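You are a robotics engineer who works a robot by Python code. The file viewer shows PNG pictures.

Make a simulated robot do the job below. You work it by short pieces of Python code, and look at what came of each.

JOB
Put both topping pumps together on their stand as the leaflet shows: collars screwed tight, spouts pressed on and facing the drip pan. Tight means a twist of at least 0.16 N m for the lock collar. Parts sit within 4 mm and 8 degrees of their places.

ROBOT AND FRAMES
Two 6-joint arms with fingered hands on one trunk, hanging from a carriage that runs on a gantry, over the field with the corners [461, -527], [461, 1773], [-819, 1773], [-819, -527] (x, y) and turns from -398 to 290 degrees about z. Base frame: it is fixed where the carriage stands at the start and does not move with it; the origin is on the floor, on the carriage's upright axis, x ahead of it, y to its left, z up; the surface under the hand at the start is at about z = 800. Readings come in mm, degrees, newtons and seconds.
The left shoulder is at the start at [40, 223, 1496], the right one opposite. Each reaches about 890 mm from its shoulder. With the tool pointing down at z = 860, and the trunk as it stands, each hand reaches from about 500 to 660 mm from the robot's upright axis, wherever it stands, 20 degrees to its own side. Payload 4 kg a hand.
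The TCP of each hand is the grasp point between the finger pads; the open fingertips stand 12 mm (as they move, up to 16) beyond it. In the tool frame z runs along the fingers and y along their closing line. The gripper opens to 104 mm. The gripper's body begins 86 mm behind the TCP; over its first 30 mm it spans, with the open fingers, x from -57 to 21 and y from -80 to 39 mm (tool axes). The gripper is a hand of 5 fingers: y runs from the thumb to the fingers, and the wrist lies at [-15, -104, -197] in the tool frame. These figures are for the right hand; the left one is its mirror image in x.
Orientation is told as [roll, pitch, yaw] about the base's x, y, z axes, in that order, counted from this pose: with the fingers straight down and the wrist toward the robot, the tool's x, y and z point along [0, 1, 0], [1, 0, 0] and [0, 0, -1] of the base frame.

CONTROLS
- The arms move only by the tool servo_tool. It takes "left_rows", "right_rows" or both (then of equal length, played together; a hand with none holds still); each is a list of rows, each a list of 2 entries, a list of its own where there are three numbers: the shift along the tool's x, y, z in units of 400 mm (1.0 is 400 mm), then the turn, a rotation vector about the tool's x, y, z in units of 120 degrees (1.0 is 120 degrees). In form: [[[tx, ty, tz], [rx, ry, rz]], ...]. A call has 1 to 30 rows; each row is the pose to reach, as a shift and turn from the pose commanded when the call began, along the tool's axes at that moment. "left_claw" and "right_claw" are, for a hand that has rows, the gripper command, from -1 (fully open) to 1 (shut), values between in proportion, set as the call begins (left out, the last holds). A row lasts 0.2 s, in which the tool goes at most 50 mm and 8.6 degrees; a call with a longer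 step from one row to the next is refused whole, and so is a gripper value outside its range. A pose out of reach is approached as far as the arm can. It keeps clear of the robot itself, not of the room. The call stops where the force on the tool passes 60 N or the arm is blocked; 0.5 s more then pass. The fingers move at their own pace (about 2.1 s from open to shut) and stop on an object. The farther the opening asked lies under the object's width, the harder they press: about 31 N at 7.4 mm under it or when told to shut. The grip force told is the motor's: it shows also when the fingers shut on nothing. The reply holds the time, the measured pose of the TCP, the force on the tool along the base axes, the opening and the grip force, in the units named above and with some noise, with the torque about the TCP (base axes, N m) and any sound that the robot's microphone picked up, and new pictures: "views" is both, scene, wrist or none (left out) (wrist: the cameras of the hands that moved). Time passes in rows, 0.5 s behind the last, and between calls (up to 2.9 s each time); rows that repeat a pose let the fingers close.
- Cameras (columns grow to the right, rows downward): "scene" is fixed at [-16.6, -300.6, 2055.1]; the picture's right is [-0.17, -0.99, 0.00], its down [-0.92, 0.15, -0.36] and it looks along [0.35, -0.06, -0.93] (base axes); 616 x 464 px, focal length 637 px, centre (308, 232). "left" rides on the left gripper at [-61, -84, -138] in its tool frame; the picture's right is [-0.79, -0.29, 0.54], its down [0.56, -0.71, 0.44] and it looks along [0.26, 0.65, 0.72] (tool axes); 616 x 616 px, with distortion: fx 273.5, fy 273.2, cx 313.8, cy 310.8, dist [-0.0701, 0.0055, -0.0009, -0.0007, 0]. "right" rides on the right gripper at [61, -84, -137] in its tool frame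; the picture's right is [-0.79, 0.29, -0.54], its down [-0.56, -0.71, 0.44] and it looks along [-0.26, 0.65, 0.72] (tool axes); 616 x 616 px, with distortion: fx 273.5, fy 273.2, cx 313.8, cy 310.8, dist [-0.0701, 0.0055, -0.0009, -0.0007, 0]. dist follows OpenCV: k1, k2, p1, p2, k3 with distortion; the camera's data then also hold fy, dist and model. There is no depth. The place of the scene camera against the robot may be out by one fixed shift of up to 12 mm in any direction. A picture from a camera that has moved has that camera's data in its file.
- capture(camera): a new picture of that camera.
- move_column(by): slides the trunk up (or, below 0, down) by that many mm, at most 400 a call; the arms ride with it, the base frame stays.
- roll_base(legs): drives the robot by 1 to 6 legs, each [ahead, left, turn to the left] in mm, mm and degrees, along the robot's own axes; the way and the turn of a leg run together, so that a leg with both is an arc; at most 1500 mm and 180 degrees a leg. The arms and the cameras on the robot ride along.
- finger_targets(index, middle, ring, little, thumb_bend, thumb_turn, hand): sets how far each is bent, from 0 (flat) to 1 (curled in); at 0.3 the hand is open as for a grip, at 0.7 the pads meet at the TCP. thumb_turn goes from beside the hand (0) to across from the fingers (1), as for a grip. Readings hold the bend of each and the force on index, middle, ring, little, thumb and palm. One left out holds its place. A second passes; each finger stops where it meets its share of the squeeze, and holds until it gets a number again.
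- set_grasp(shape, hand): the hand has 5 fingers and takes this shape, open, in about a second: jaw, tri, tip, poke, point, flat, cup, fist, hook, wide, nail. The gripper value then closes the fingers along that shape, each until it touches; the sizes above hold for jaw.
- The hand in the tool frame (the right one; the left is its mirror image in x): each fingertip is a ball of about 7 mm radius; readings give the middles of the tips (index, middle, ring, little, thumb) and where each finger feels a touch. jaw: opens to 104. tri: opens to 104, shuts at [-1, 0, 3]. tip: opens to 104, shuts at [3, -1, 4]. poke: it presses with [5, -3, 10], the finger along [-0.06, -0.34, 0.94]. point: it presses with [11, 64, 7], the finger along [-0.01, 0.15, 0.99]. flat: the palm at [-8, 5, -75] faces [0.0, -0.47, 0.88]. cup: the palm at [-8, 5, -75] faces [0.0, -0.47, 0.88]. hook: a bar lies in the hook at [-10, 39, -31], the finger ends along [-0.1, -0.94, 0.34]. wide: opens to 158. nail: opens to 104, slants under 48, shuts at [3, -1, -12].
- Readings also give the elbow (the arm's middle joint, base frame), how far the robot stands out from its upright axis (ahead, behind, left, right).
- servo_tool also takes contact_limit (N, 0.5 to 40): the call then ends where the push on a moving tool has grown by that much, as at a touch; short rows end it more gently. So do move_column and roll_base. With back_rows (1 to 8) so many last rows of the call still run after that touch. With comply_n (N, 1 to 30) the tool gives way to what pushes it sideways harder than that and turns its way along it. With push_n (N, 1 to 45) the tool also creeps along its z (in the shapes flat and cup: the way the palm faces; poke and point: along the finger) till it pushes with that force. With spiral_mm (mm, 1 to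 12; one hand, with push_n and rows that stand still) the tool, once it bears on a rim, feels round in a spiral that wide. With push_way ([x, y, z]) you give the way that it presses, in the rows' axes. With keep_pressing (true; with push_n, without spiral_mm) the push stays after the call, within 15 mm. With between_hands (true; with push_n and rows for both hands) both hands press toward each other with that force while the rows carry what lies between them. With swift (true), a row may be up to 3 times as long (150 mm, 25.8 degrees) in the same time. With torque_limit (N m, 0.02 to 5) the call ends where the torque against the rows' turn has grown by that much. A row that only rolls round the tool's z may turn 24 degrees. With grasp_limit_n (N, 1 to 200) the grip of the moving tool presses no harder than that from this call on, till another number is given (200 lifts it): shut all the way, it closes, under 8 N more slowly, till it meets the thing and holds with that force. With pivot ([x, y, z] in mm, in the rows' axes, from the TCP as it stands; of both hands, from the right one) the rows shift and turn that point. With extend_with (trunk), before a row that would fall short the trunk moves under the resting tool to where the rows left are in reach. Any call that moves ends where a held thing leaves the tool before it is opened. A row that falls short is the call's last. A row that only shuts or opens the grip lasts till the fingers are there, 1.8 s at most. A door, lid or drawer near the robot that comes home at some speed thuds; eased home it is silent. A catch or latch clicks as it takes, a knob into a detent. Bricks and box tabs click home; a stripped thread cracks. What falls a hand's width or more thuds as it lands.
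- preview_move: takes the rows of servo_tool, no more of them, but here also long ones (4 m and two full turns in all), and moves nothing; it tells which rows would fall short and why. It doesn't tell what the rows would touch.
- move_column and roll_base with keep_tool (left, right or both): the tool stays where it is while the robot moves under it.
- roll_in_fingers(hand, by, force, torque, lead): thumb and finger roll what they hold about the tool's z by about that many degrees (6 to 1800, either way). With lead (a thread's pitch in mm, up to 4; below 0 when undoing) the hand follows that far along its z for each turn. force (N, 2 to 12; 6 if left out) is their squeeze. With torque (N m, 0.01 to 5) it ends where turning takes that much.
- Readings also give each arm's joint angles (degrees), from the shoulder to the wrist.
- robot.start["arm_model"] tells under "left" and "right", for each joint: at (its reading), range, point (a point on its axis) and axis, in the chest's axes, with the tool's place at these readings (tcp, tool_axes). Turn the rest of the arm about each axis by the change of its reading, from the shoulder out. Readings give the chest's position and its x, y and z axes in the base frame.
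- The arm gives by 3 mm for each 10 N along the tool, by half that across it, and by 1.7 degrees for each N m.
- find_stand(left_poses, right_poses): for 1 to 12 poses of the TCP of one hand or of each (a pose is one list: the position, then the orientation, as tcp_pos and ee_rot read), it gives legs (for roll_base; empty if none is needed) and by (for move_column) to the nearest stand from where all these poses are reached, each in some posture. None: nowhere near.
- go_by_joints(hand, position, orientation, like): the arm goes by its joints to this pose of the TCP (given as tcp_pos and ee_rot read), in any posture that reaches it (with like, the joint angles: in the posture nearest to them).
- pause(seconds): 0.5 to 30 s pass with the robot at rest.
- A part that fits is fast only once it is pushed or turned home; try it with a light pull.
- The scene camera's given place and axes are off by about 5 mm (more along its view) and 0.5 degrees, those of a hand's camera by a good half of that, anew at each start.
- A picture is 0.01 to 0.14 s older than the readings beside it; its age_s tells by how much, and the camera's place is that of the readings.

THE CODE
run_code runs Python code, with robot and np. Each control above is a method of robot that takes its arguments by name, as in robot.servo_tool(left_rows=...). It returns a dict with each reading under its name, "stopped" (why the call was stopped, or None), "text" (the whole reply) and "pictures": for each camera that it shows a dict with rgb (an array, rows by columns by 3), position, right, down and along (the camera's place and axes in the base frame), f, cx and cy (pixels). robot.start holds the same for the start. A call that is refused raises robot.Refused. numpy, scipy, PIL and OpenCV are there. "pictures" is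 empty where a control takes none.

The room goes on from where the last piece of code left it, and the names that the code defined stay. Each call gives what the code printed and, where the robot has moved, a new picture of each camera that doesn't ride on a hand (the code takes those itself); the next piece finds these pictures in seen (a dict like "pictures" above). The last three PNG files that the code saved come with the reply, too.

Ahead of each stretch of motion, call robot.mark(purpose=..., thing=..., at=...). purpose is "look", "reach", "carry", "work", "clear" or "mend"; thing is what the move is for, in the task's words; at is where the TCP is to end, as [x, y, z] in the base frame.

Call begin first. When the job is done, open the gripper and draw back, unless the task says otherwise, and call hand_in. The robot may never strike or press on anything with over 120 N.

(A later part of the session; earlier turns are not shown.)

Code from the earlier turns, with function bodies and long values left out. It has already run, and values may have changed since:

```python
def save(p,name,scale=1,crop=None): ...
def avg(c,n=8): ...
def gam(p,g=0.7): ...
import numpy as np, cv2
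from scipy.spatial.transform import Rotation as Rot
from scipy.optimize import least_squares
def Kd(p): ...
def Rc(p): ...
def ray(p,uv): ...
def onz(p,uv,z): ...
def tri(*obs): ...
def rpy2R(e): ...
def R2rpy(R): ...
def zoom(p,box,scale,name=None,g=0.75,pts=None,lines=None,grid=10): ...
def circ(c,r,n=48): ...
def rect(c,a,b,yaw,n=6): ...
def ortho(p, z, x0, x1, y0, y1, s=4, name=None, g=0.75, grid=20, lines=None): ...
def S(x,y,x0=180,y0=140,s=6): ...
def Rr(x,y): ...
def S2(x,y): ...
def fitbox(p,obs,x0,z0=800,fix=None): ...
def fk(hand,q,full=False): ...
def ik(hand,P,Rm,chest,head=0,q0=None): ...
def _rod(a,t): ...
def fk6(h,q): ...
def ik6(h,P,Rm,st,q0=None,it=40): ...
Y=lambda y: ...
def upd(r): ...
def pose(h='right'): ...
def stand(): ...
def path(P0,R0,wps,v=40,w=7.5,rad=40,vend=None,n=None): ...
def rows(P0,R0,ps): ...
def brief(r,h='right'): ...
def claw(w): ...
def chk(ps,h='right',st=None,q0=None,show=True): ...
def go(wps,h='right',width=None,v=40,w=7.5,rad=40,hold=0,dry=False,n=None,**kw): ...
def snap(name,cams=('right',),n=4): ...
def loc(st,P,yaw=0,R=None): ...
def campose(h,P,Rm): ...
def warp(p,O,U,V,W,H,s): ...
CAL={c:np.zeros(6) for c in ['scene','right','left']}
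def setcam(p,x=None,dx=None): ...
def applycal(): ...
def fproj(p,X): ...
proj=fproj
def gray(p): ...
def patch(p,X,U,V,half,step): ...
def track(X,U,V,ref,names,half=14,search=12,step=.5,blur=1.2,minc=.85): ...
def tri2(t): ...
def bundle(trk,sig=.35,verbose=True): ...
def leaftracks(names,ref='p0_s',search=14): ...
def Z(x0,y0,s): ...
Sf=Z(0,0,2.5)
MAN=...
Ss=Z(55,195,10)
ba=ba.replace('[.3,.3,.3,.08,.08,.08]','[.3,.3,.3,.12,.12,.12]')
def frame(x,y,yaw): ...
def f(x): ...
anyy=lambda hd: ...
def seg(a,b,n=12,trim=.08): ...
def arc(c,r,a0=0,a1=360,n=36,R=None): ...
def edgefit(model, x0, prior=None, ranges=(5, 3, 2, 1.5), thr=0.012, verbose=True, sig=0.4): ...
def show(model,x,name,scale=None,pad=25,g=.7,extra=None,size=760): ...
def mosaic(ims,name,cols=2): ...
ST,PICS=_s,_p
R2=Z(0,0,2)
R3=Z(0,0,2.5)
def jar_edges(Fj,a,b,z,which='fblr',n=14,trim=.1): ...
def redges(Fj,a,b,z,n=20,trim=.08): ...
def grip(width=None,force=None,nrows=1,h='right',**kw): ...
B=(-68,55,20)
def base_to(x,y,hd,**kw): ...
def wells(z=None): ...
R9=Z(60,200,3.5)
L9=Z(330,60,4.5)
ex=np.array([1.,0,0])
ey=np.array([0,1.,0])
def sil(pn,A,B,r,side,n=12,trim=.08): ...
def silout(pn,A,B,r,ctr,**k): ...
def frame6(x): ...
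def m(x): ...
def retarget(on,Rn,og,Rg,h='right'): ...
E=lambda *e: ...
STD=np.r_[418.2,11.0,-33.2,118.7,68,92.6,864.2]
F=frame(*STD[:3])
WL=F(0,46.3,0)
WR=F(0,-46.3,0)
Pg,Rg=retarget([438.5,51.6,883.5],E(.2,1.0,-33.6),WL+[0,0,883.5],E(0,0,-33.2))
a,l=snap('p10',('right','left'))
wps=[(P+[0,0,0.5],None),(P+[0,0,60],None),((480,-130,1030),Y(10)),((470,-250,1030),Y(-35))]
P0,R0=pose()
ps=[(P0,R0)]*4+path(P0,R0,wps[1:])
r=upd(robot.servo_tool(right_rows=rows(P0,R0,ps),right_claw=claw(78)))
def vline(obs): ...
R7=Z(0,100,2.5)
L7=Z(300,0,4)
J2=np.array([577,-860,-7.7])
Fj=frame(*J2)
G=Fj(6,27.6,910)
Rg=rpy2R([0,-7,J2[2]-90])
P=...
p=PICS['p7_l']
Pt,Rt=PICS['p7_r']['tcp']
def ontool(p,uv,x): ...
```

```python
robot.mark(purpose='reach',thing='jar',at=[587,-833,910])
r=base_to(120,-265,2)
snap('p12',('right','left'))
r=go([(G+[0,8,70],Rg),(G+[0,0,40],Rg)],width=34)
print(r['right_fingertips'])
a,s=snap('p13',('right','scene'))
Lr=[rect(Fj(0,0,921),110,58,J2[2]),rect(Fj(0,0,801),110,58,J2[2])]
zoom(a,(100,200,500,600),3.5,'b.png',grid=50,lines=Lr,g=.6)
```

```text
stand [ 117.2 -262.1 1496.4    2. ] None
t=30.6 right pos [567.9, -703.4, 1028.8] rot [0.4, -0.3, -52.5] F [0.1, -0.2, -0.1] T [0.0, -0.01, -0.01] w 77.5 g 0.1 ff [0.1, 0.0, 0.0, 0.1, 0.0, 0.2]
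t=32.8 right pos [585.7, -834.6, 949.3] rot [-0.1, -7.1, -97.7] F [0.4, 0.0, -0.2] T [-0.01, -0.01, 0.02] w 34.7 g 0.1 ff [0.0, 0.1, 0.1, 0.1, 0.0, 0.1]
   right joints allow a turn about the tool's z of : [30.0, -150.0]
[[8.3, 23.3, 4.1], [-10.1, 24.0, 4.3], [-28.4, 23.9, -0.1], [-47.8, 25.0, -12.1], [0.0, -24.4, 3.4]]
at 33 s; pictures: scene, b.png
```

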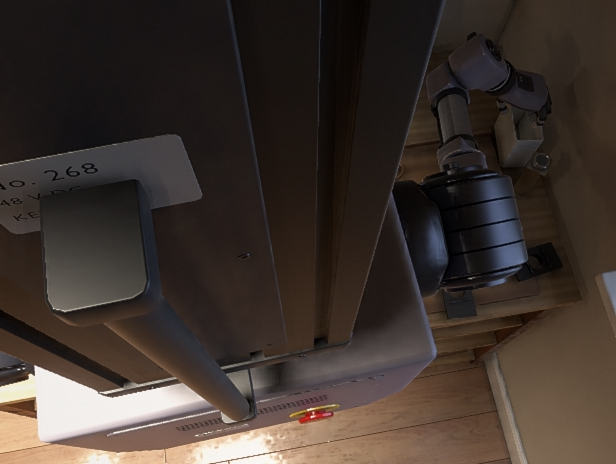

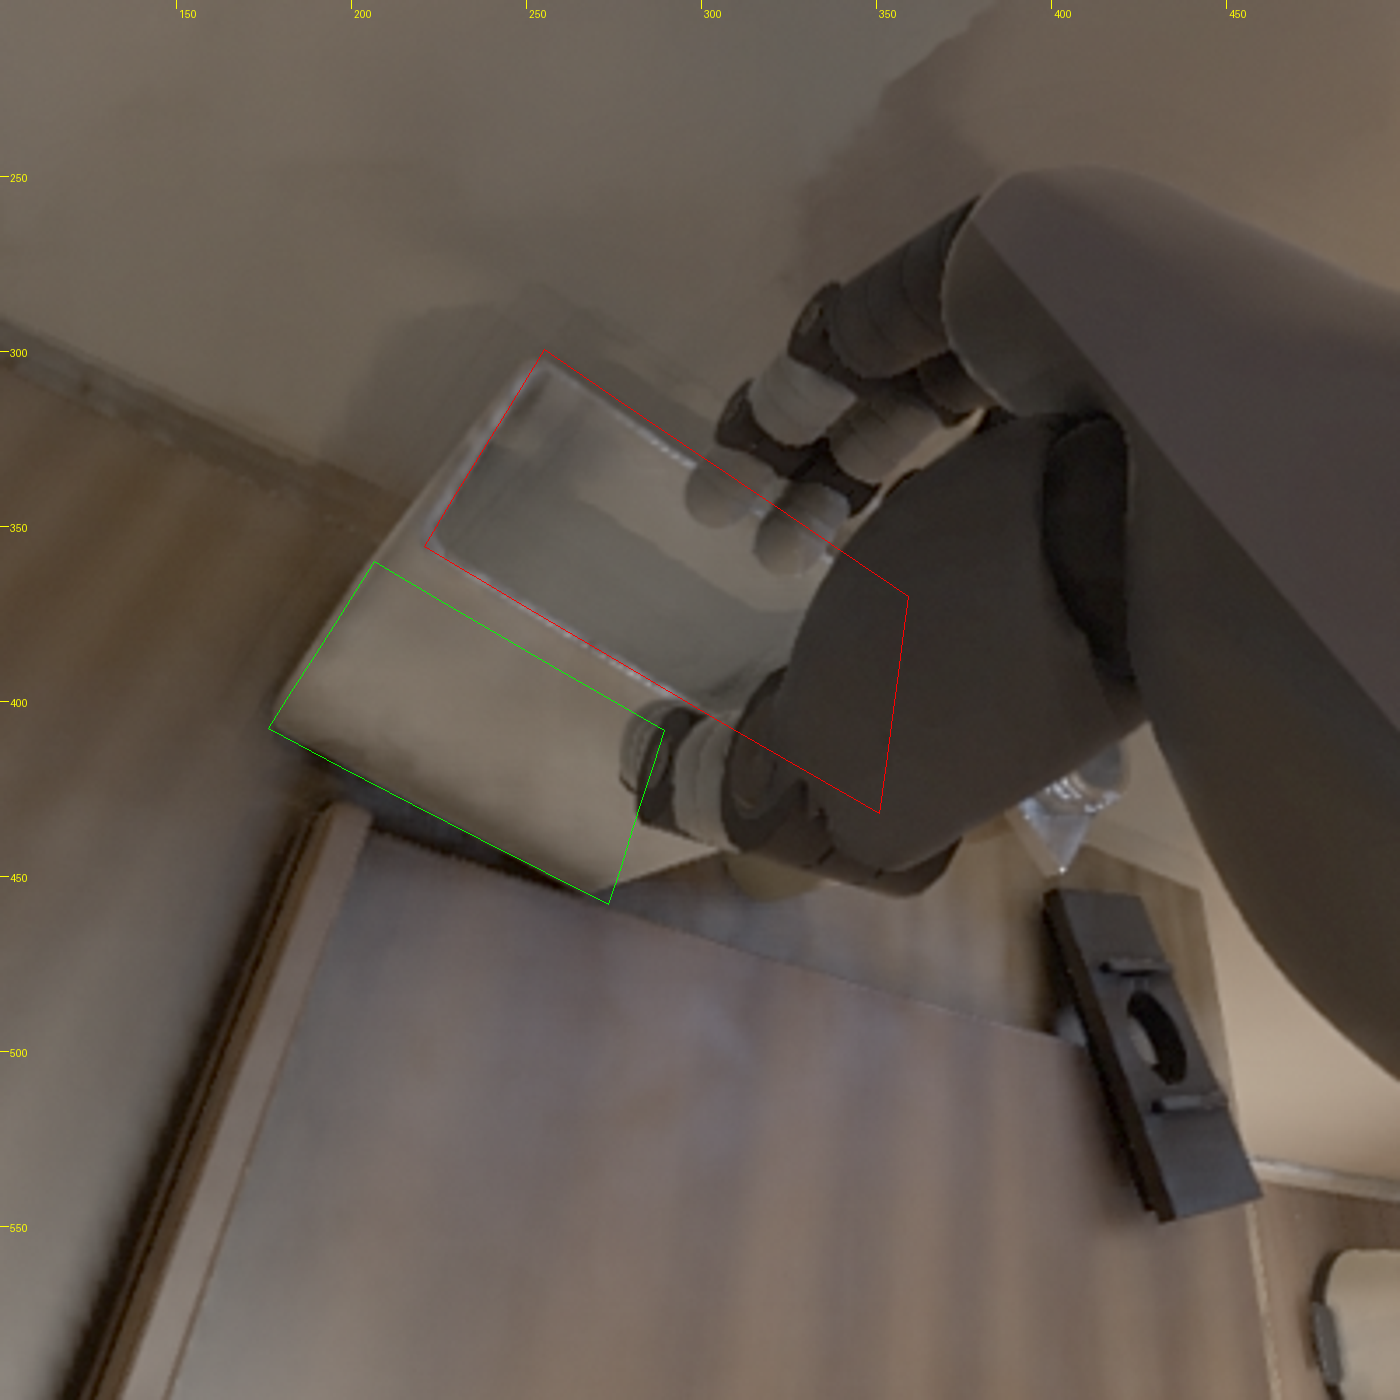

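```python
def m(x):
    Fj=frame(*x[:3]); a,b,z,zb=x[3:7]
    T=redges(Fj,a,b,z); Bo=redges(Fj,a,b,zb); Ti=redges(Fj,a-5.6,b-5.6,z)
    return [('p13_r',C,0) for C in [T['r'][:7],Ti['f'],Ti['l'][:10],Bo['l'][:18]]]+[('p3_r',C,0) for C in [T['f'],T['r'][:12]]]+[('p0_s',C,0) for C in [T['f'],T['r'],Ti['b'],Ti['l']]]+[('p12_r',C,0) for C in [T['f'],T['r'][:8]]]
x=edgefit(m,[577,-860,-7.7,110,58,921,801],prior=[3,3,2,.5,.5,1,1],ranges=(3,2,1.5)); show(m,x,'a.png',g=.5,size=600); J2=x
```

```text
fit [ 577.36 -858.15   -8.4   109.73   57.32  919.87  805.9 ] sd [0.2  0.22 0.15 0.23 0.18 0.27 0.53] n 159 med 0.25 inl 0.90
at 33 s; pictures: a.png
```

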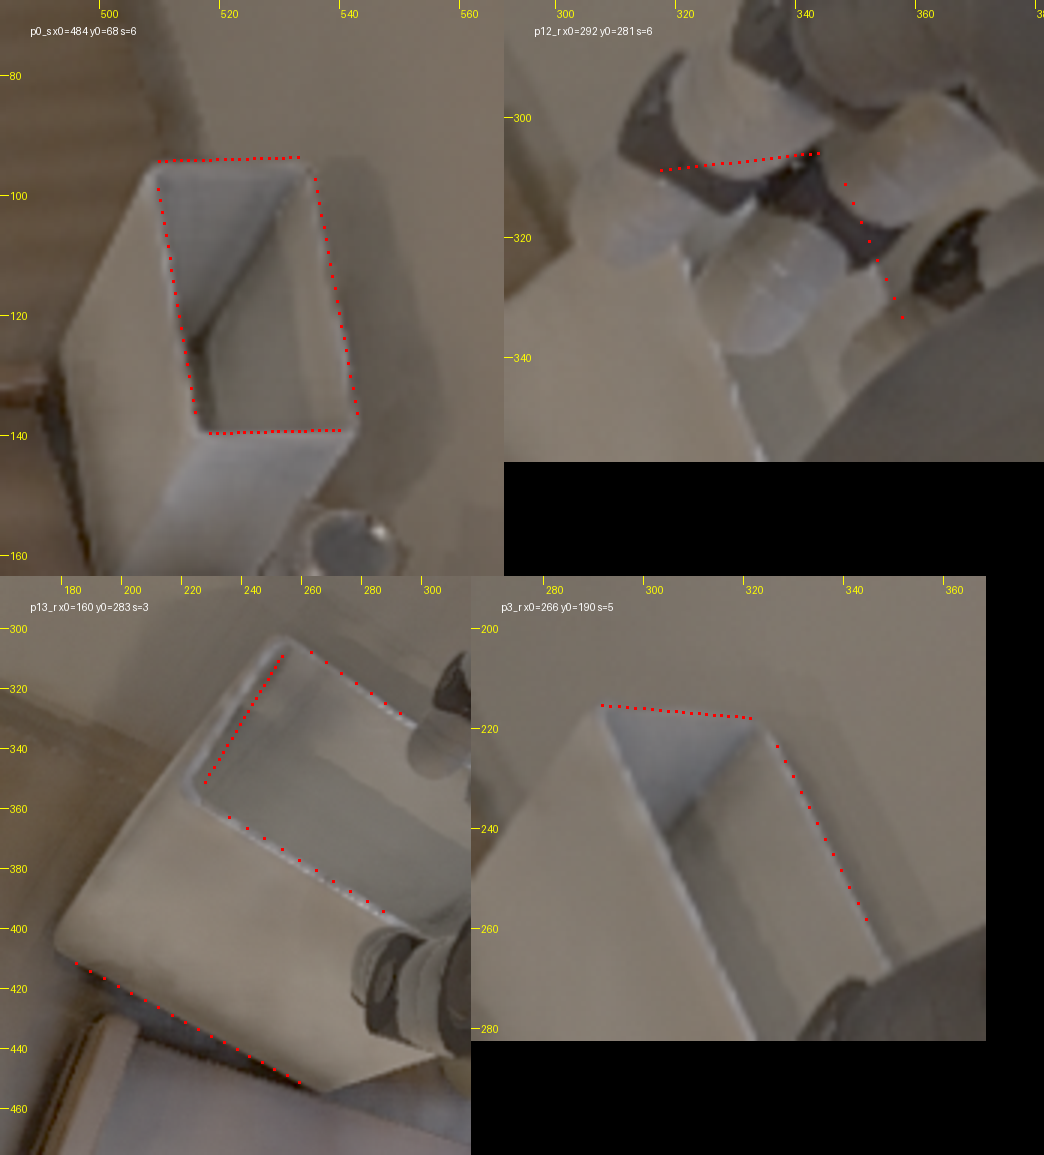

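```python
Fj=frame(577,-858.8,-8.0); G=Fj(6,27.0,909.5); Rg=rpy2R([0,-7,-98])
r=go([(G+[0,0,25],Rg),(G,Rg)],v=15,rad=10)
r=grip(force=40,nrows=2)
print(r['right_fingertips'])
snap('p14')
robot.mark(purpose='carry',thing='jar',at=[392,-28,912])
r=go([(G+[0,0,25],Rg),(G+[0,12,45],Rg)],v=12,rad=10)
print(r['right_fingertips'])
a=snap('p15')
def held(on,Rn,pn):
    P,Rm=PICS[pn]['tcp']; return Rm.T@(np.array(on,float)-P),Rm.T@Rn
def unheld(H,pn=None):
    P,Rm=PICS[pn]['tcp'] if pn else pose(); return P+Rm@H[0],Rm@H[1]
H=held(Fj(0,0,800.5),E(0,0,-8),'p14_r'); o,Ro=unheld(H)
def boxlines(o,Ro,a,b,h):
    return [o+rect((0,0,z),a,b,0)@Ro.T for z in (h,0)]
zoom(a,(100,200,500,600),3,'b.png',grid=50,lines=boxlines(o,Ro,110,57.5,119.5),g=.6)
```

```text
t=34.0 right pos [586.8, -832.5, 909.2] rot [0.3, -7.0, -98.2] F [0.4, 0.3, 0.7] T [-0.02, 0.03, -0.02] w 34.7 g 0.1 ff [0.1, 0.1, 0.0, 0.1, 0.0, 0.0]
   right joints allow a turn about the tool's z of : [20.0, -140.0]
t=36.9 right pos [588.1, -831.6, 908.9] rot [0.3, -7.1, -98.2] F [0.3, -0.5, -0.1] T [-0.05, -0.01, 0.03] w 0.0 g 31.9 ff [16.2, 7.1, 3.5, 0.5, 26.7, 0.1]
   left_mean force : [0.0, 0.0, -0.03]
   right_mean force : [0.0, -0.48, -0.08]
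   right_touch : [[5.6, 1.7, 3.2], [-9.5, -0.4, 2.6], [-26.5, -1.1, -1.2], [-43.7, -2.0, -12.8], [-0.9, -1.9, 2.6]]
   right joints allow a turn about the tool's z of : [20.0, -140.0]
[[5.3, 6.0, 3.6], [-9.9, 5.3, 2.9], [-25.6, 4.0, -0.1], [-44.8, 3.3, -12.9], [-0.4, -6.4, 1.4]]
t=39.3 right pos [585.8, -823.0, 954.1] rot [-0.2, -6.6, -98.1] F [0.2, -0.9, -1.4] T [0.05, -0.03, 0.01] w 0.0 g 31.3 ff [17.5, 6.8, 3.1, 0.2, 27.4, 0.1]
   right_touch : [[6.9, 2.4, 3.0], [-8.4, 0.8, 2.1], [-25.2, -1.1, -0.6], None, [-0.1, -0.9, 2.5]]
   right joints allow a turn about the tool's z of : [40.0, -160.0]
[[5.4, 7.0, 4.0], [-9.9, 5.3, 2.9], [-25.7, 3.0, 0.2], [-44.4, 4.3, -12.7], [0.0, -4.8, 1.4]]
at 39 s; pictures: scene, b.png
```

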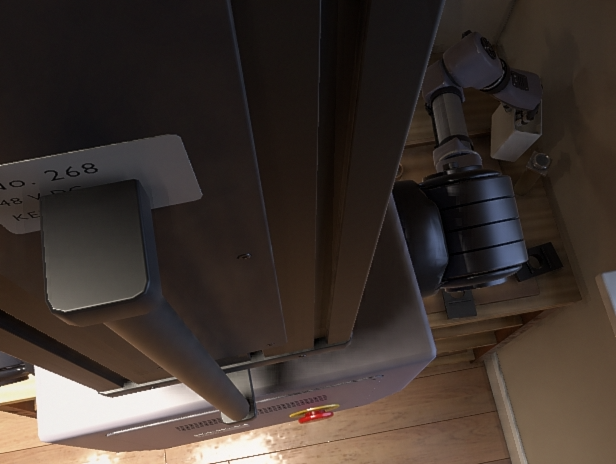

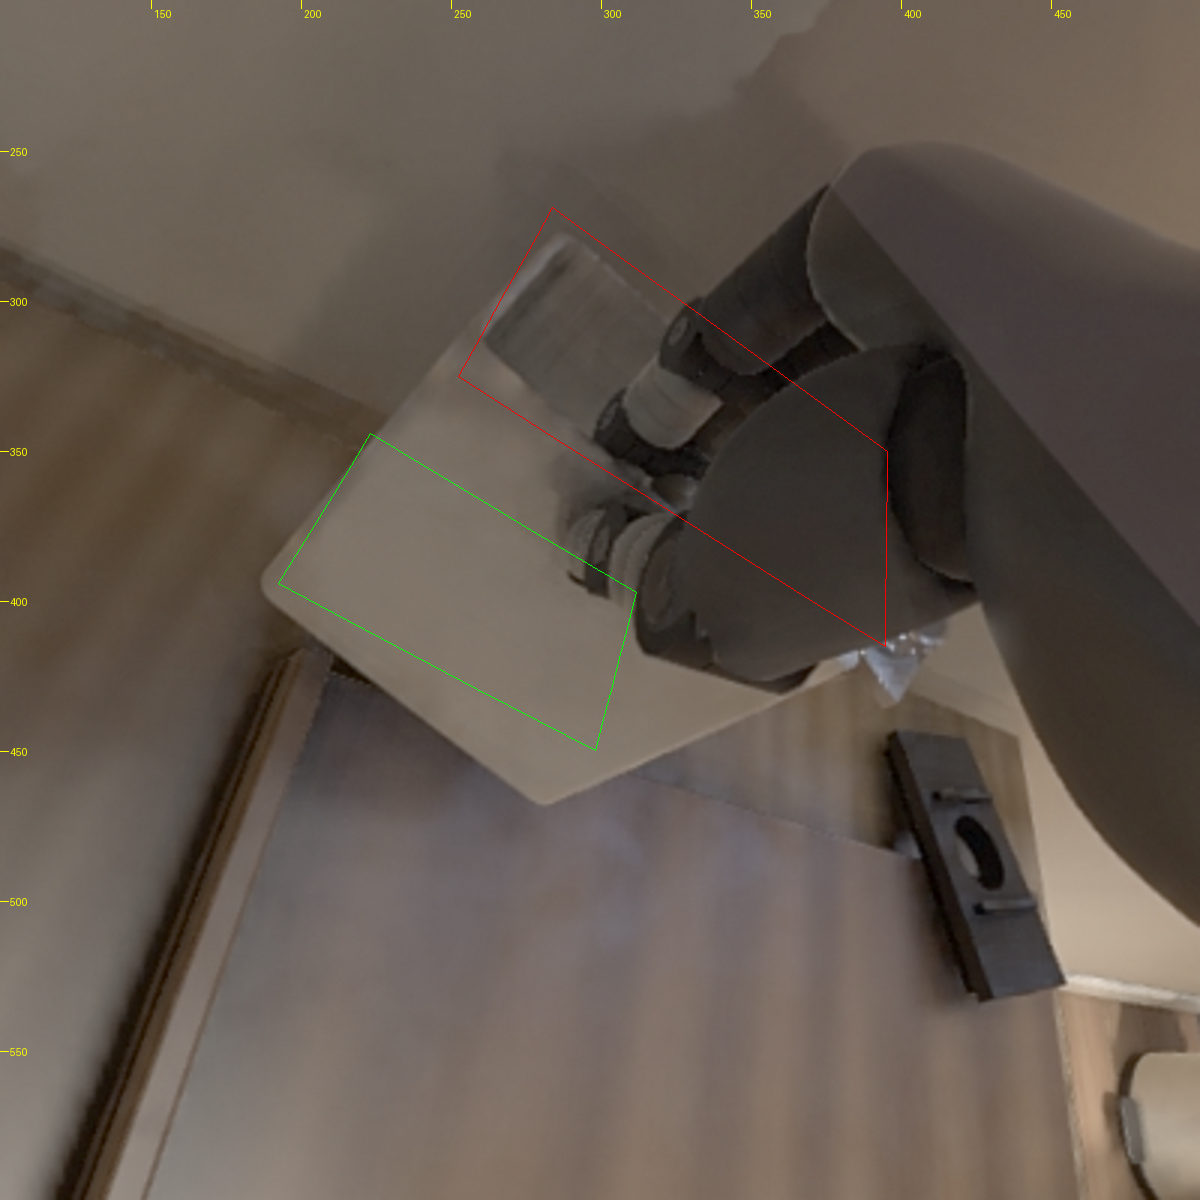

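```python
Q=Z(100,200,3); p=PICS['p15_r']
x0=np.r_[o,0,0,-8]
def fpts(x):
    Fj=frame6(x); a,b,h=110-3,57.5-3,119.5
    e=np.r_[proj(p,Fj(a/2,b/2,0))-Q(260,588),proj(p,Fj(-a/2,b/2,0))-Q(543,806),proj(p,Fj(a/2,-b/2,h))-Q(562,232),proj(p,Fj(a/2,b/2,h))-Q(476,345)]
    P,Rm=p['tcp']; Rj=E(*x[3:]); w=Rj.T@(P+Rm@[0,-1,2.5]-x[:3])
    return np.r_[e,(w[1]-28.7)*2,(w[2]-107)*.3,(w[0]-6)*.3]
r_=least_squares(fpts,x0); print(r_.x,r_.fun)
def m(x,pn='p15_r'):
    Fj=frame6(x[:6]); a,b,h=110,57.5,119.5
    T=redges(Fj,a,b,h); Ti=redges(Fj,a-5.6,b-5.6,h); Bo=redges(Fj,a,b,0)
    vs=lambda pn,su,sv,z0,z1: silout(pn,Fj(su*(a/2-5),sv*(b/2-5),z0),Fj(su*(a/2-5),sv*(b/2-5),z1),5,Fj(0,0,(z0+z1)/2))
    return [(pn,C,0) for C in [Bo['l'],Bo['f'],vs(pn,-1,1,0,90),vs(pn,1,-1,0,120),Ti['f'],T['r'][:5],Ti['l'][:5]]]
x=edgefit(m,r_.x,prior=[2,2,2,3,3,3],ranges=(3,2,1.5)); show(m,x,'a.png',g=.5,size=900)
H2=held(x[:3],E(*x[3:]),'p15_r'); print(H2[0])
```

```text
[ 579.  -835.7  840.3    7.4   -0.7  -16.5] [-1.9 -0.   1.5 -0.4  2.   0.7 -1.2 -0.   0.4  0.4 -0.6]
fit [ 579.09 -835.97  840.79    7.03   -0.44  -16.94] sd [0.11 0.11 0.22 0.1  0.06 0.15] n 90 med 0.24 inl 0.86
[ -4.4   0.7 114.2]
at 39 s; pictures: a.png
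```

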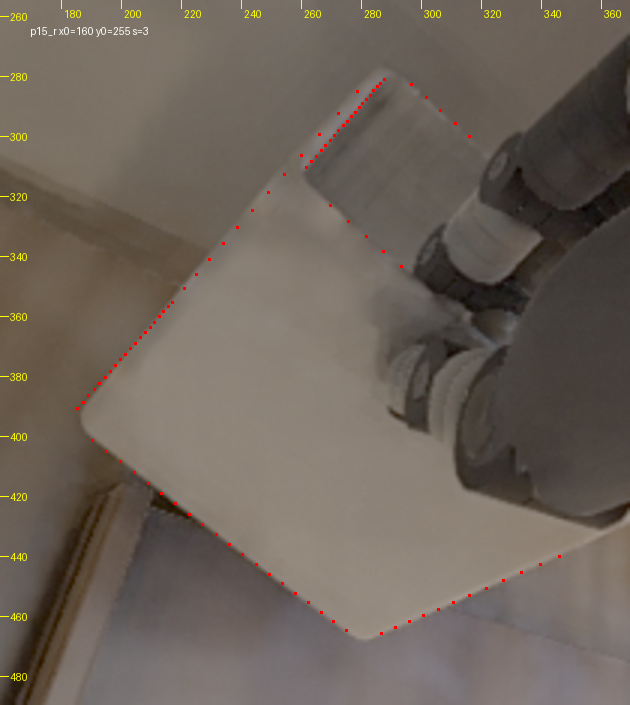

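```python
P,Rm=pose()
wps=[(P+[0,25,50],None),((560,-700,1082),rpy2R([0,-12,-55]))]
ps=path(P,Rm,wps,v=32,w=6); chk(ps)
r=go(wps,v=32,w=6); snap('p16')
r=base_to(*B); snap('p17',('right','left'))
def tool_for(H,og,Rg):
    Rm=Rg@H[1].T; return np.array(og,float)-Rm@H[0],Rm
Pg,Rg=tool_for(H2,WR+[0,0,887],E(0,0,STD[2]+180)@E(0,0,0)); print(Pg,R2rpy(Rg))
Pg2,Rg2=tool_for(H2,WR+[0,0,887],E(0,0,STD[2])); print(Pg2,R2rpy(Rg2))
zoom(PICS['p17_r'],(100,200,500,600),2.5,'b.png',grid=50,lines=boxlines(*unheld(H2),110,57.5,119.5),g=.8)
```

```text
chk right rows 11 err 0.0 margin (25, 2) qend [ -5.6  15.5 110.7 -26.9 -79.9  60.8] elbow ymin -594.0 xmax 294.0 zmin 1164.0
t=41.9 right pos [559.7, -700.6, 1081.8] rot [-0.2, -12.4, -54.8] F [-0.1, -0.3, -2.6] T [0.07, 0.01, 0.01] w 0.0 g 31.2 ff [18.2, 7.2, 2.9, 0.2, 28.4, 0.0]
   right_touch : [[6.4, 3.5, 2.4], [-8.1, -0.8, 2.1], [-25.2, -1.9, -1.7], None, [0.5, -1.4, 2.2]]
   right joints allow a turn about the tool's z of : [60.0, -170.0]
stand [ -67.5   54.3 1497.2   19.6] None
t=44.4 right pos [488.4, -227.4, 1082.9] rot [-0.1, -12.3, -37.2] F [0.9, -0.9, -0.9] T [0.03, -0.03, 0.03] w 0.0 g 31.2 ff [18.1, 7.9, 2.8, 0.1, 28.7, 0.0]
   right_touch : [[6.5, 3.1, 3.5], [-8.2, 0.1, 1.1], [-25.7, -2.0, -2.2], None, [-1.2, -1.9, 3.0]]
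[374.5 -49.3 997.7] [ -1.8 -13.5  65.9]
[411.2  -6.1 997.7] [  -1.8  -13.5 -114.1]
at 44 s; pictures: scene, b.png
```

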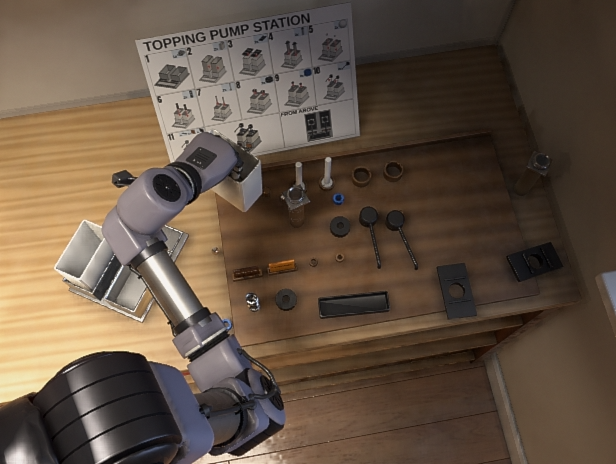

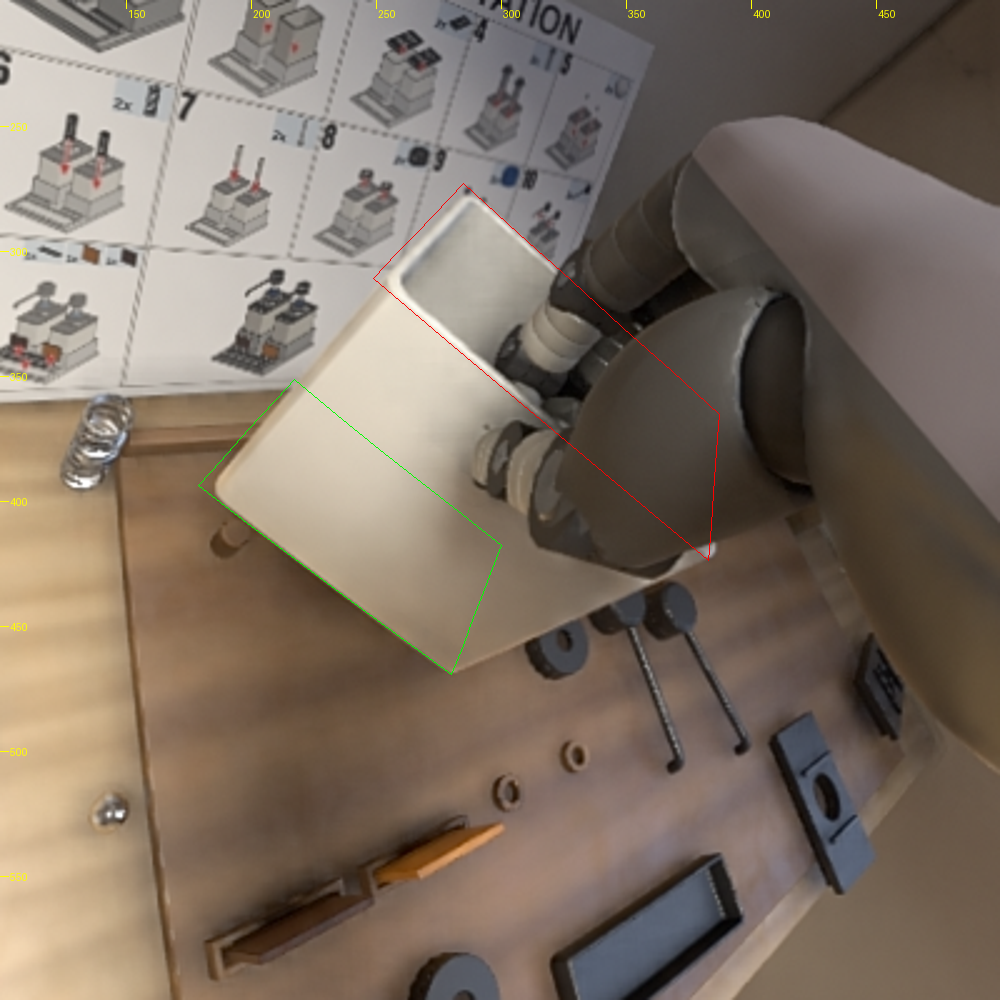

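```python
wps=[(Pg+[5,-20,65],E(0,0,-8)@Rg),(Pg+[0,0,25],Rg),(Pg,Rg)]
ps=go(wps,dry=True,w=6.5)
r=go(wps,w=6.5)
a,l=snap('p18',('right','left'))
Lr=boxlines(*unheld(H2),110,57.5,119.5)+wells()
zoom(a,(100,200,450,600),3.5,'b.png',grid=50,lines=Lr,g=1.2); zoom(l,(350,130,560,350),6,'c.png',grid=20,lines=Lr,g=1)
```

```text
chk right rows 19 err 0.0 margin (14, 13) qend [-18.9  21.9 118.2  52.1 -56.7 -44.1] elbow ymin -335.0 xmax 67.0 zmin 1164.0
every row is in reach
right fingertips at the last pose, as now bent (base frame): [[371.0, -41.0, 994.0], [385.0, -49.0, 995.0], [399.0, -58.0, 998.0], [414.0, -67.0, 1012.0], [372.0, -55.0, 993.0]]
t=49.3 right pos [374.4, -50.9, 995.0] rot [-2.0, -13.6, 65.9] F [0.3, -0.4, -1.2] T [-0.04, 0.03, 0.03] w 0.0 g 31.0 ff [17.6, 8.2, 2.4, 0.0, 28.3, 0.0]
   right_touch : [[6.5, 1.6, 2.9], [-9.9, 0.0, 0.2], [-24.6, -2.6, -1.6], None, [-0.5, -1.6, 3.6]]
   right joints allow a turn about the tool's z of : [70.0, -80.0]
at 49 s; pictures: scene, b.png, c.png
```

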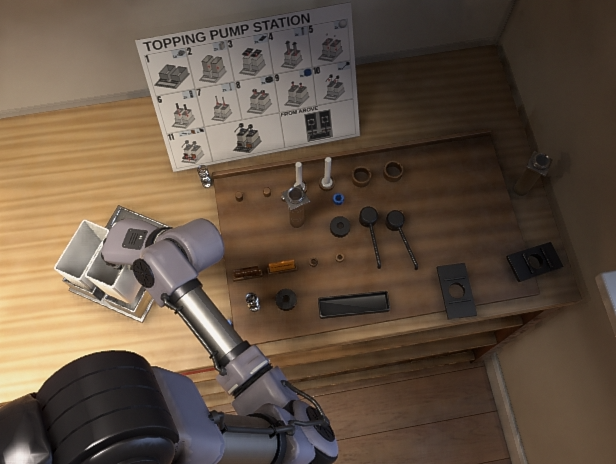

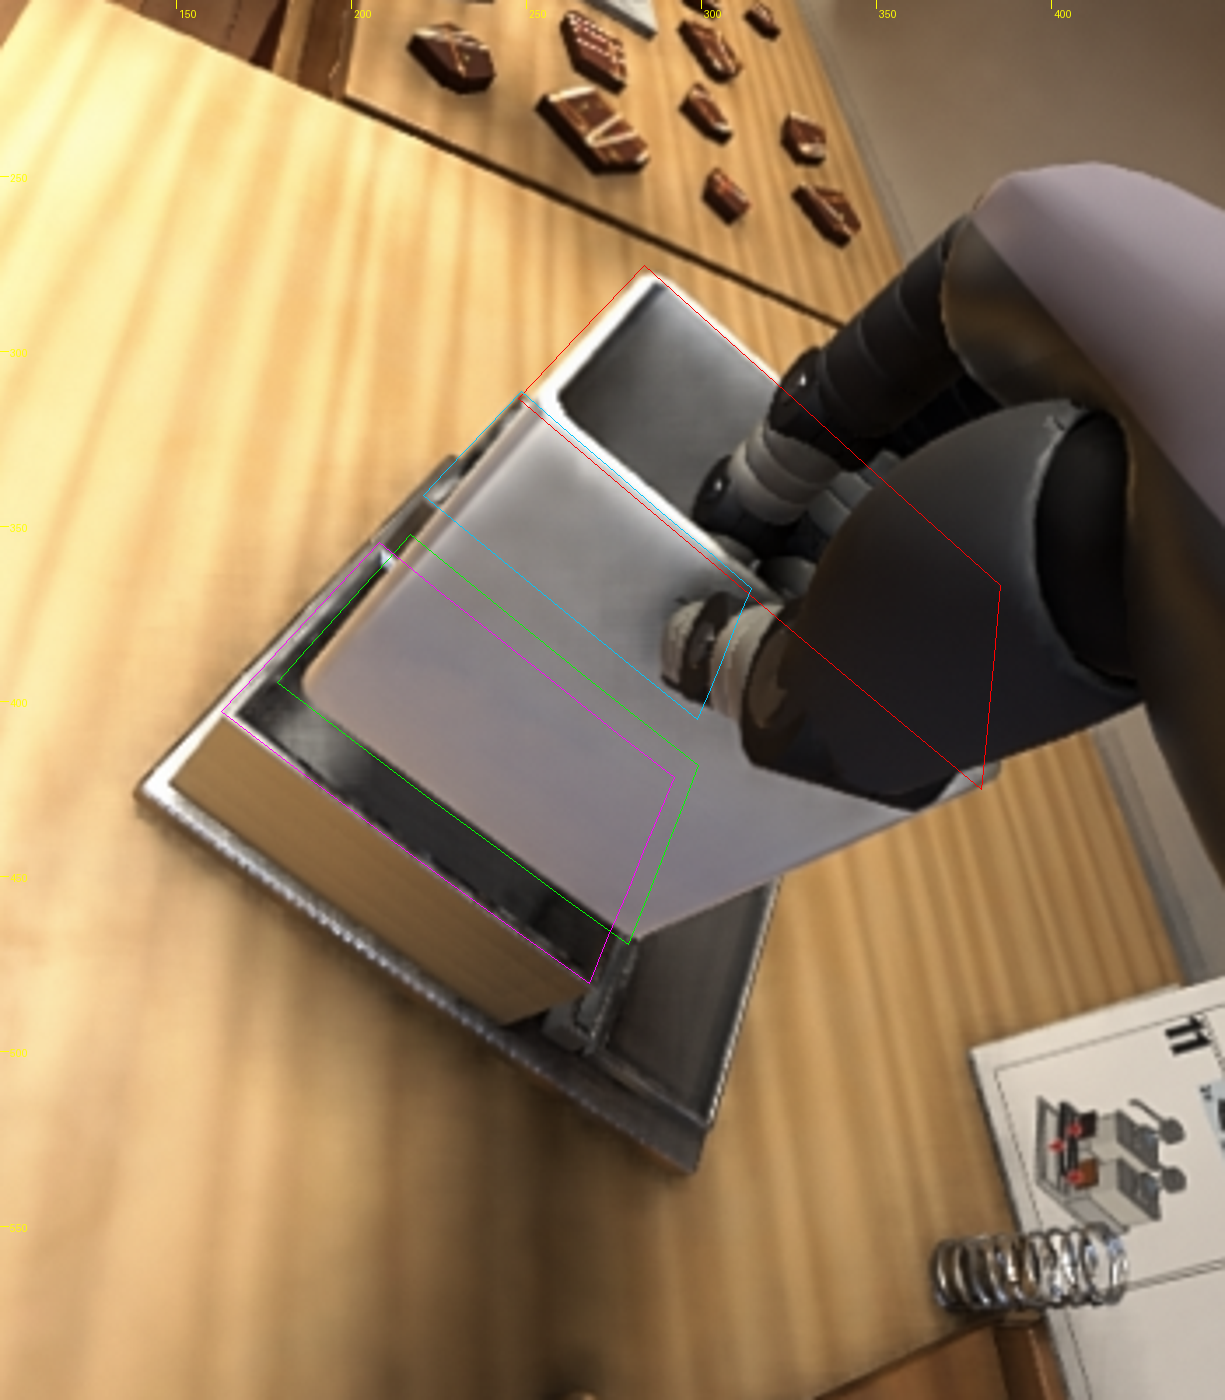

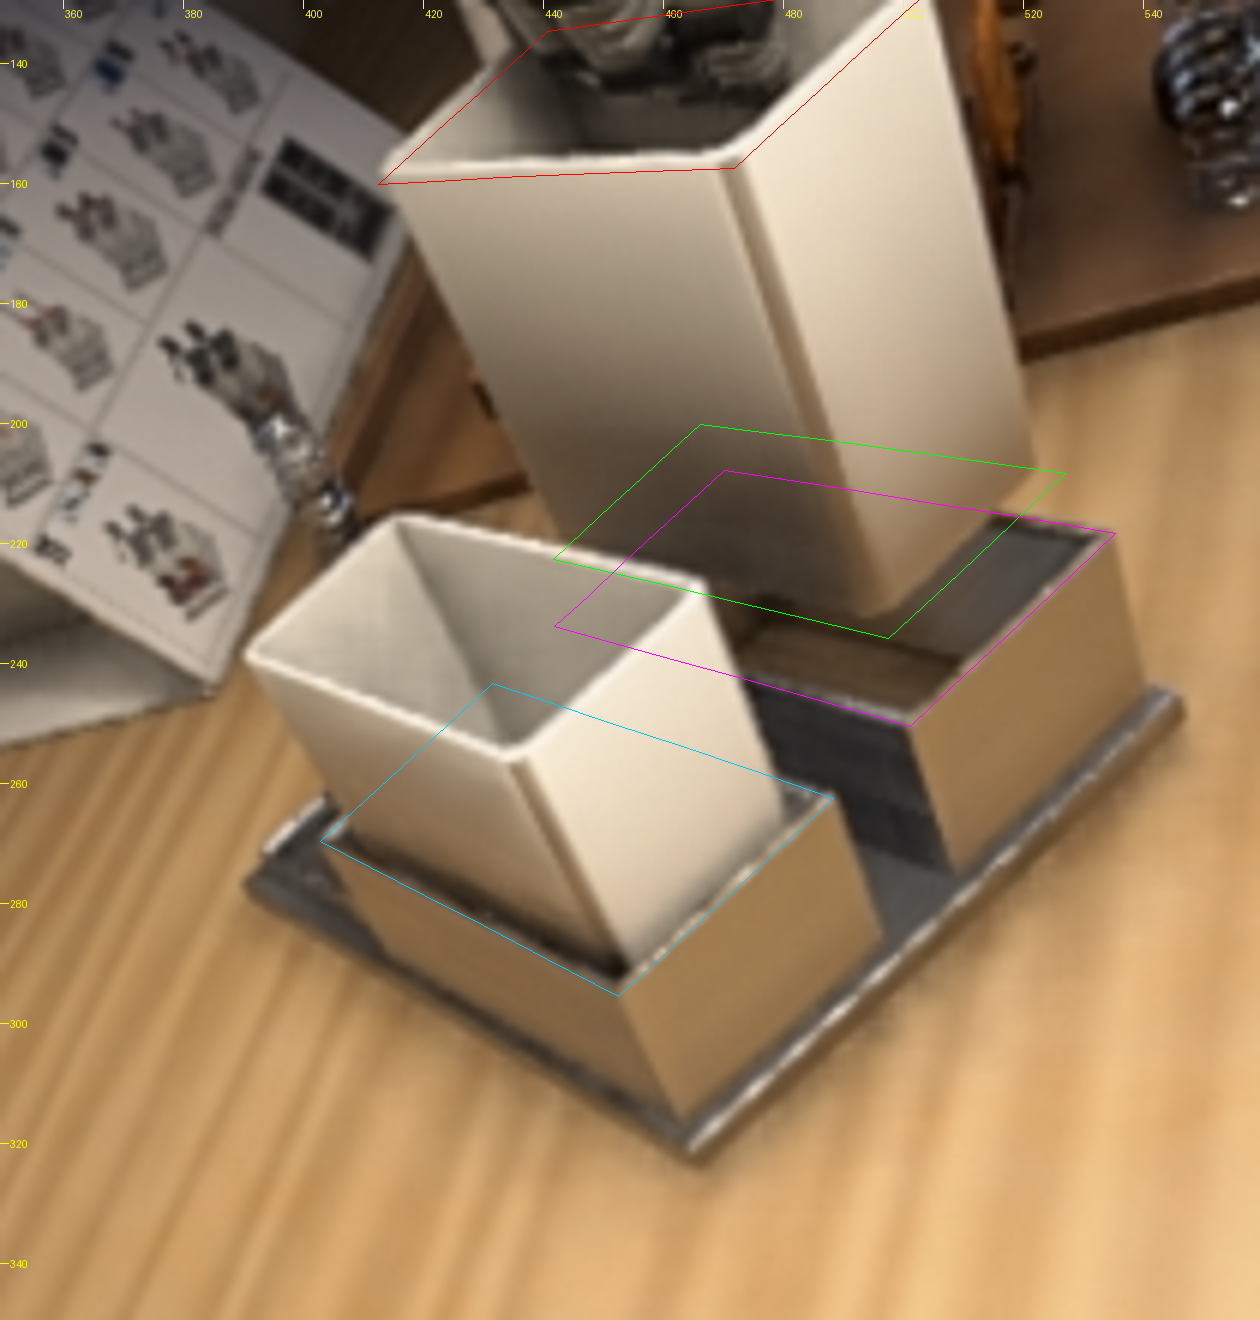

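```python
R18=Z(100,200,3.5); L18=Z(350,130,6)
MAN['wR_br']={'p18_r':R18(222,711),'p18_l':L18(1113,531),'p9_l':L9(831,770),'p9_r':R9(78,1186),'p0_s':Ss(792,1175)}
MAN['wR_fr'].update(p18_r=R18(592,983)); MAN['wR_bl'].update(p18_l=L18(907,726)); MAN['wL_br'].update(p18_l=L18(832,793)); MAN['wL_bl'].update(p18_l=L18(619,995))
LN=['p0_r','p1_r','p1_l','p2_r','p2_l','p7_r','p8_r','p8_l','p9_r','p17_r','p17_l','p18_r','p18_l','p11_r','p12_l']
LT=leaftracks(LN,search=4); print(len(LT),[sum(n in t for t in LT) for n in LN])
CT=[]
for uv in [(353,352),(420,401),(467,485),(390,508),(518,578),(360,430),(310,380)]:
    Xc=onz(PICS['p0_l'],np.array(uv,float),805)
    t=track(Xc,ex,ey,'p0_l',['p9_r','p18_r'],half=22,search=10,blur=2,minc=.85)
    if t: CT.append(t)
ba=ba.replace('[.3,.3,.3,.12,.12,.12]','[.4,.4,.4,.15,.15,.15]'); open('ba.py','w').write(ba); _c=dict(CAL); exec(ba); CAL.update(_c)
X=bundle(LT+CT+list(MAN.values()))
PT={k:tri2(t)[0] for k,t in MAN.items()}
r=least_squares(f,STD); print(r.x,np.abs(r.fun).max()); STD=r.x
def m(x):
    Fj=frame6(x[:6]); a,b,h,tp=x[6:10]
    T=redges(Fj,a,b,h); Ti=redges(Fj,a-5.6,b-5.6,h); Bo=redges(Fj,a-tp,b-tp,0)
    def vs(pn,su,sv,z0,z1):
        g=lambda z: Fj(su*((a-tp*(1-z/h))/2-5),sv*((b-tp*(1-z/h))/2-5),z)
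        return silout(pn,g(z0),g(z1),5,Fj(0,0,(z0+z1)/2))
    o=[('p18_r',C,0) for C in [Bo['l'],vs('p18_r',-1,1,0,100),Ti['f'],T['r'][:5],Ti['l'][:7],Bo['f']]]
    o+=[('p18_l',C,0) for C in [Ti['r'],Ti['f'],T['b'],Bo['f'],Bo['r'][:8],vs('p18_l',1,1,10,119),vs('p18_l',-1,-1,10,119)]]
    return o
o,Ro=unheld(H2)
x=edgefit(m,np.r_[o+[2,-1,1],Rot.from_matrix(Ro).as_euler('xyz',degrees=True),109.5,57.3,119,0.5],prior=[3,3,3,2,2,2,1,1,1,2],ranges=(4,3,2,1.5)); show(m,x,'a.png',g=1,size=900)
F=frame(*STD[:3]); WL=F(0,STD[5]/2,0); WR=F(0,-STD[5]/2,0); uS=F(1,0,0)-F(0,0,0); vS=F(0,1,0)-F(0,0,0); print('off',(x[:3]-WR)@uS,(x[:3]-WR)@vS)
```

```text
95 [87, 76, 69, 54, 63, 38, 63, 82, 9, 77, 82, 12, 69, 91, 58]
scene [ 7.7   4.9  -3.23  0.1   0.15 -0.49] sd [2.1  2.65 1.76 0.12 0.09 0.06]
right [ 2.6  -3.77  0.49 -0.14 -0.01  0.11] sd [0.86 0.72 0.99 0.08 0.07 0.07]
left [ 2.16  0.79  1.18 -0.07 -0.05 -0.14] sd [0.99 0.96 0.92 0.08 0.09 0.08]
  p0_l 2 med 0.07 max 0.07 [ 0.01 -0.01  0.03 -0.01  0.01  0.02]
  p0_r 105 med 0.07 max 1.20 [-0.43 -0.07  0.38 -0.01 -0.05 -0.01]
  p0_s 125 med 0.12 max 1.03 [ 0.  0. -0.  0.  0. -0.]
  p11_r 91 med 0.07 max 0.73 [ 0.12 -0.42  0.1  -0.11 -0.06 -0.07]
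  p12_l 58 med 0.08 max 0.29 [-0.07 -0.11  0.12 -0.02 -0.05 -0.01]
  p17_l 82 med 0.08 max 0.32 [ 0.13 -0.1   0.11 -0.01 -0.02 -0.01]
  p17_r 77 med 0.06 max 0.33 [ 0.17  0.13 -0.19  0.1  -0.12  0.13]
  p18_l 73 med 0.07 max 0.46 [ 0.06 -0.    0.01  0.06 -0.07 -0.02]
  p18_r 14 med 0.11 max 0.41 [ 0.07  0.29  0.36 -0.21  0.18 -0.05]
  p1_l 90 med 0.10 max 0.85 [ 0.19 -0.01 -0.04 -0.01 -0.02 -0.06]
  p1_r 88 med 0.06 max 0.54 [ 0.37  0.07 -0.28 -0.    0.12  0.33]
  p2_l 63 med 0.07 max 1.60 [-0.07  0.15 -0.18  0.1   0.03  0.06]
  p2_r 59 med 0.07 max 0.42 [-0.54 -0.04  0.07 -0.02  0.13  0.11]
  p3_l 8 med 0.18 max 0.33 [-0.02 -0.03 -0.05  0.04  0.1   0.06]
  p3_r 4 med 0.13 max 0.21 [-0.05 -0.12  0.07 -0.01  0.03 -0.12]
  p7_r 38 med 0.09 max 0.89 [ 0.48  0.09 -0.    0.2  -0.25 -0.26]
  p8_l 82 med 0.07 max 0.24 [ 0.04 -0.14 -0.01 -0.14 -0.02 -0.08]
  p8_r 63 med 0.05 max 0.81 [-0.03  0.17 -0.16  0.08 -0.06  0.09]
  p9_l 10 med 0.25 max 1.24 [-0.22  0.28  0.04 -0.04  0.04 -0.  ]
  p9_r 17 med 0.11 max 2.21 [-0.09 -0.2  -0.34 -0.05  0.09 -0.11]
[417.9  10.8 -32.9 118.5  67.7  92.7 864.2] 0.8163976085456852
fit [393.96 -31.06 887.66   0.03   0.47 147.   109.95  56.47 118.06   0.66] sd [0.12 0.12 0.2  0.07 0.07 0.11 0.23 0.25 0.2  0.3 ] n 192 med 0.23 inl 0.90
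off 2.683705198727843 -1.7303670114283776
at 49 s; pictures: a.png
```

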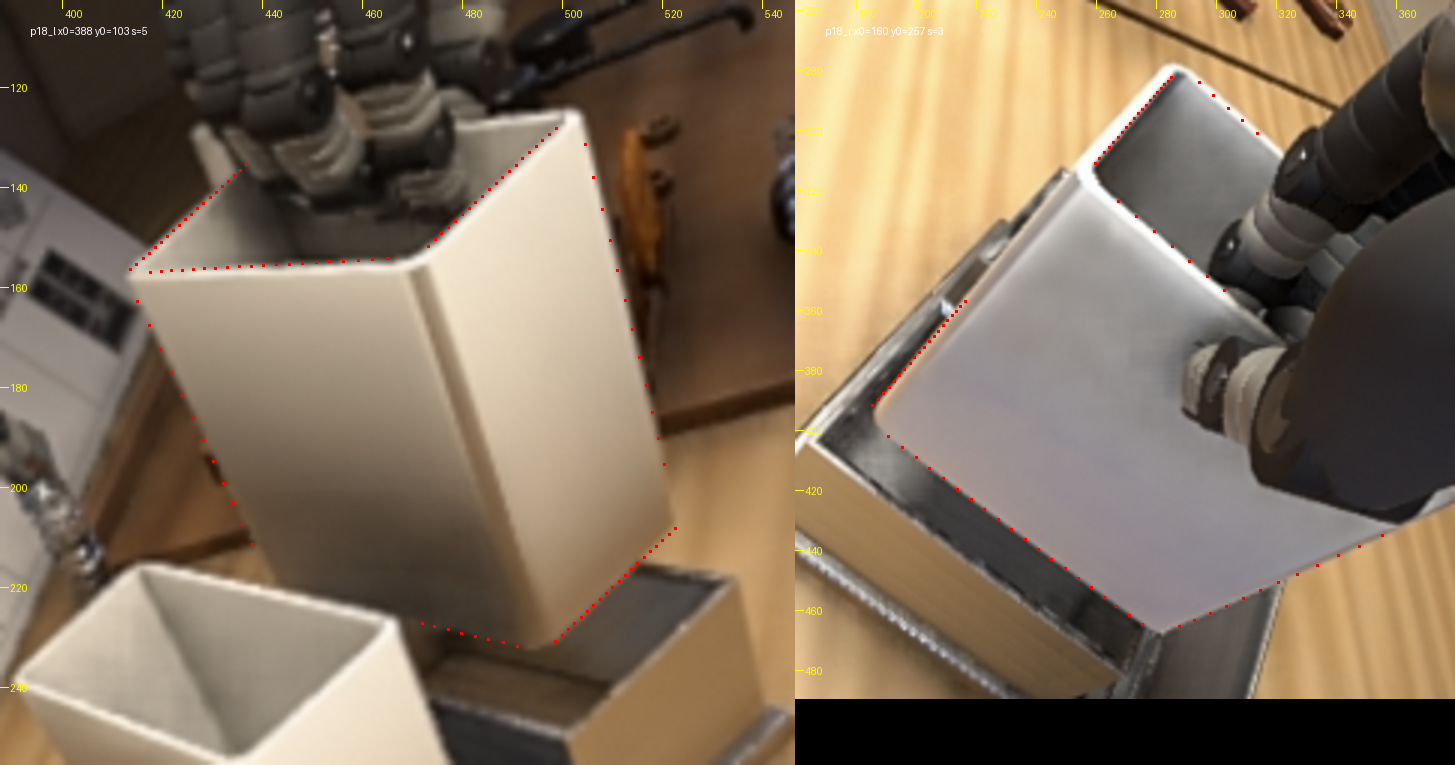

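```python
Pg,Rg=retarget(x[:3],E(*x[3:6]),WR+[0,0,x[2]],E(0,0.2,STD[2]+180)); print(Pg,R2rpy(Rg))
r=go([(Pg+[0,0,-10],Rg),(Pg+[0,0,-82],Rg)],v=8,rad=4,contact_limit=4)
a,l=snap('p19',('right','left'))
zoom(a,(100,200,450,600),2.5,'b.png',grid=50,lines=wells(),g=1.2); zoom(l,(350,130,560,350),4.5,'c.png',grid=20,lines=wells(),g=1)
```

```text
[373.5 -48.3 995. ] [ -1.7 -13.7  65.9]
t=53.3 right pos [373.4, -47.6, 921.3] rot [-1.3, -13.3, 65.7] F [-0.5, 1.0, -1.2] T [-0.07, 0.05, -0.01] w 0.0 g 31.2 ff [17.4, 8.6, 2.2, 0.0, 28.0, 0.0]
   STOPPED: stopped in row 12 (right hand): the force on the tool changed by as much as was asked; the commanded pose now lies on the row's line, as far along as the tool got
   right_touch : [[6.0, 2.2, 3.0], [-9.2, -0.4, 2.0], [-25.4, -2.3, -0.9], None, [-0.9, -1.5, 3.6]]
   right joints allow a turn about the tool's z of : [80.0, -100.0]
   stopped in row 12 (right hand) : the force on the tool changed by as much as was asked; the commanded pose now lies on the row's line, as far along as the tool got
at 53 s; pictures: scene, b.png, c.png
```

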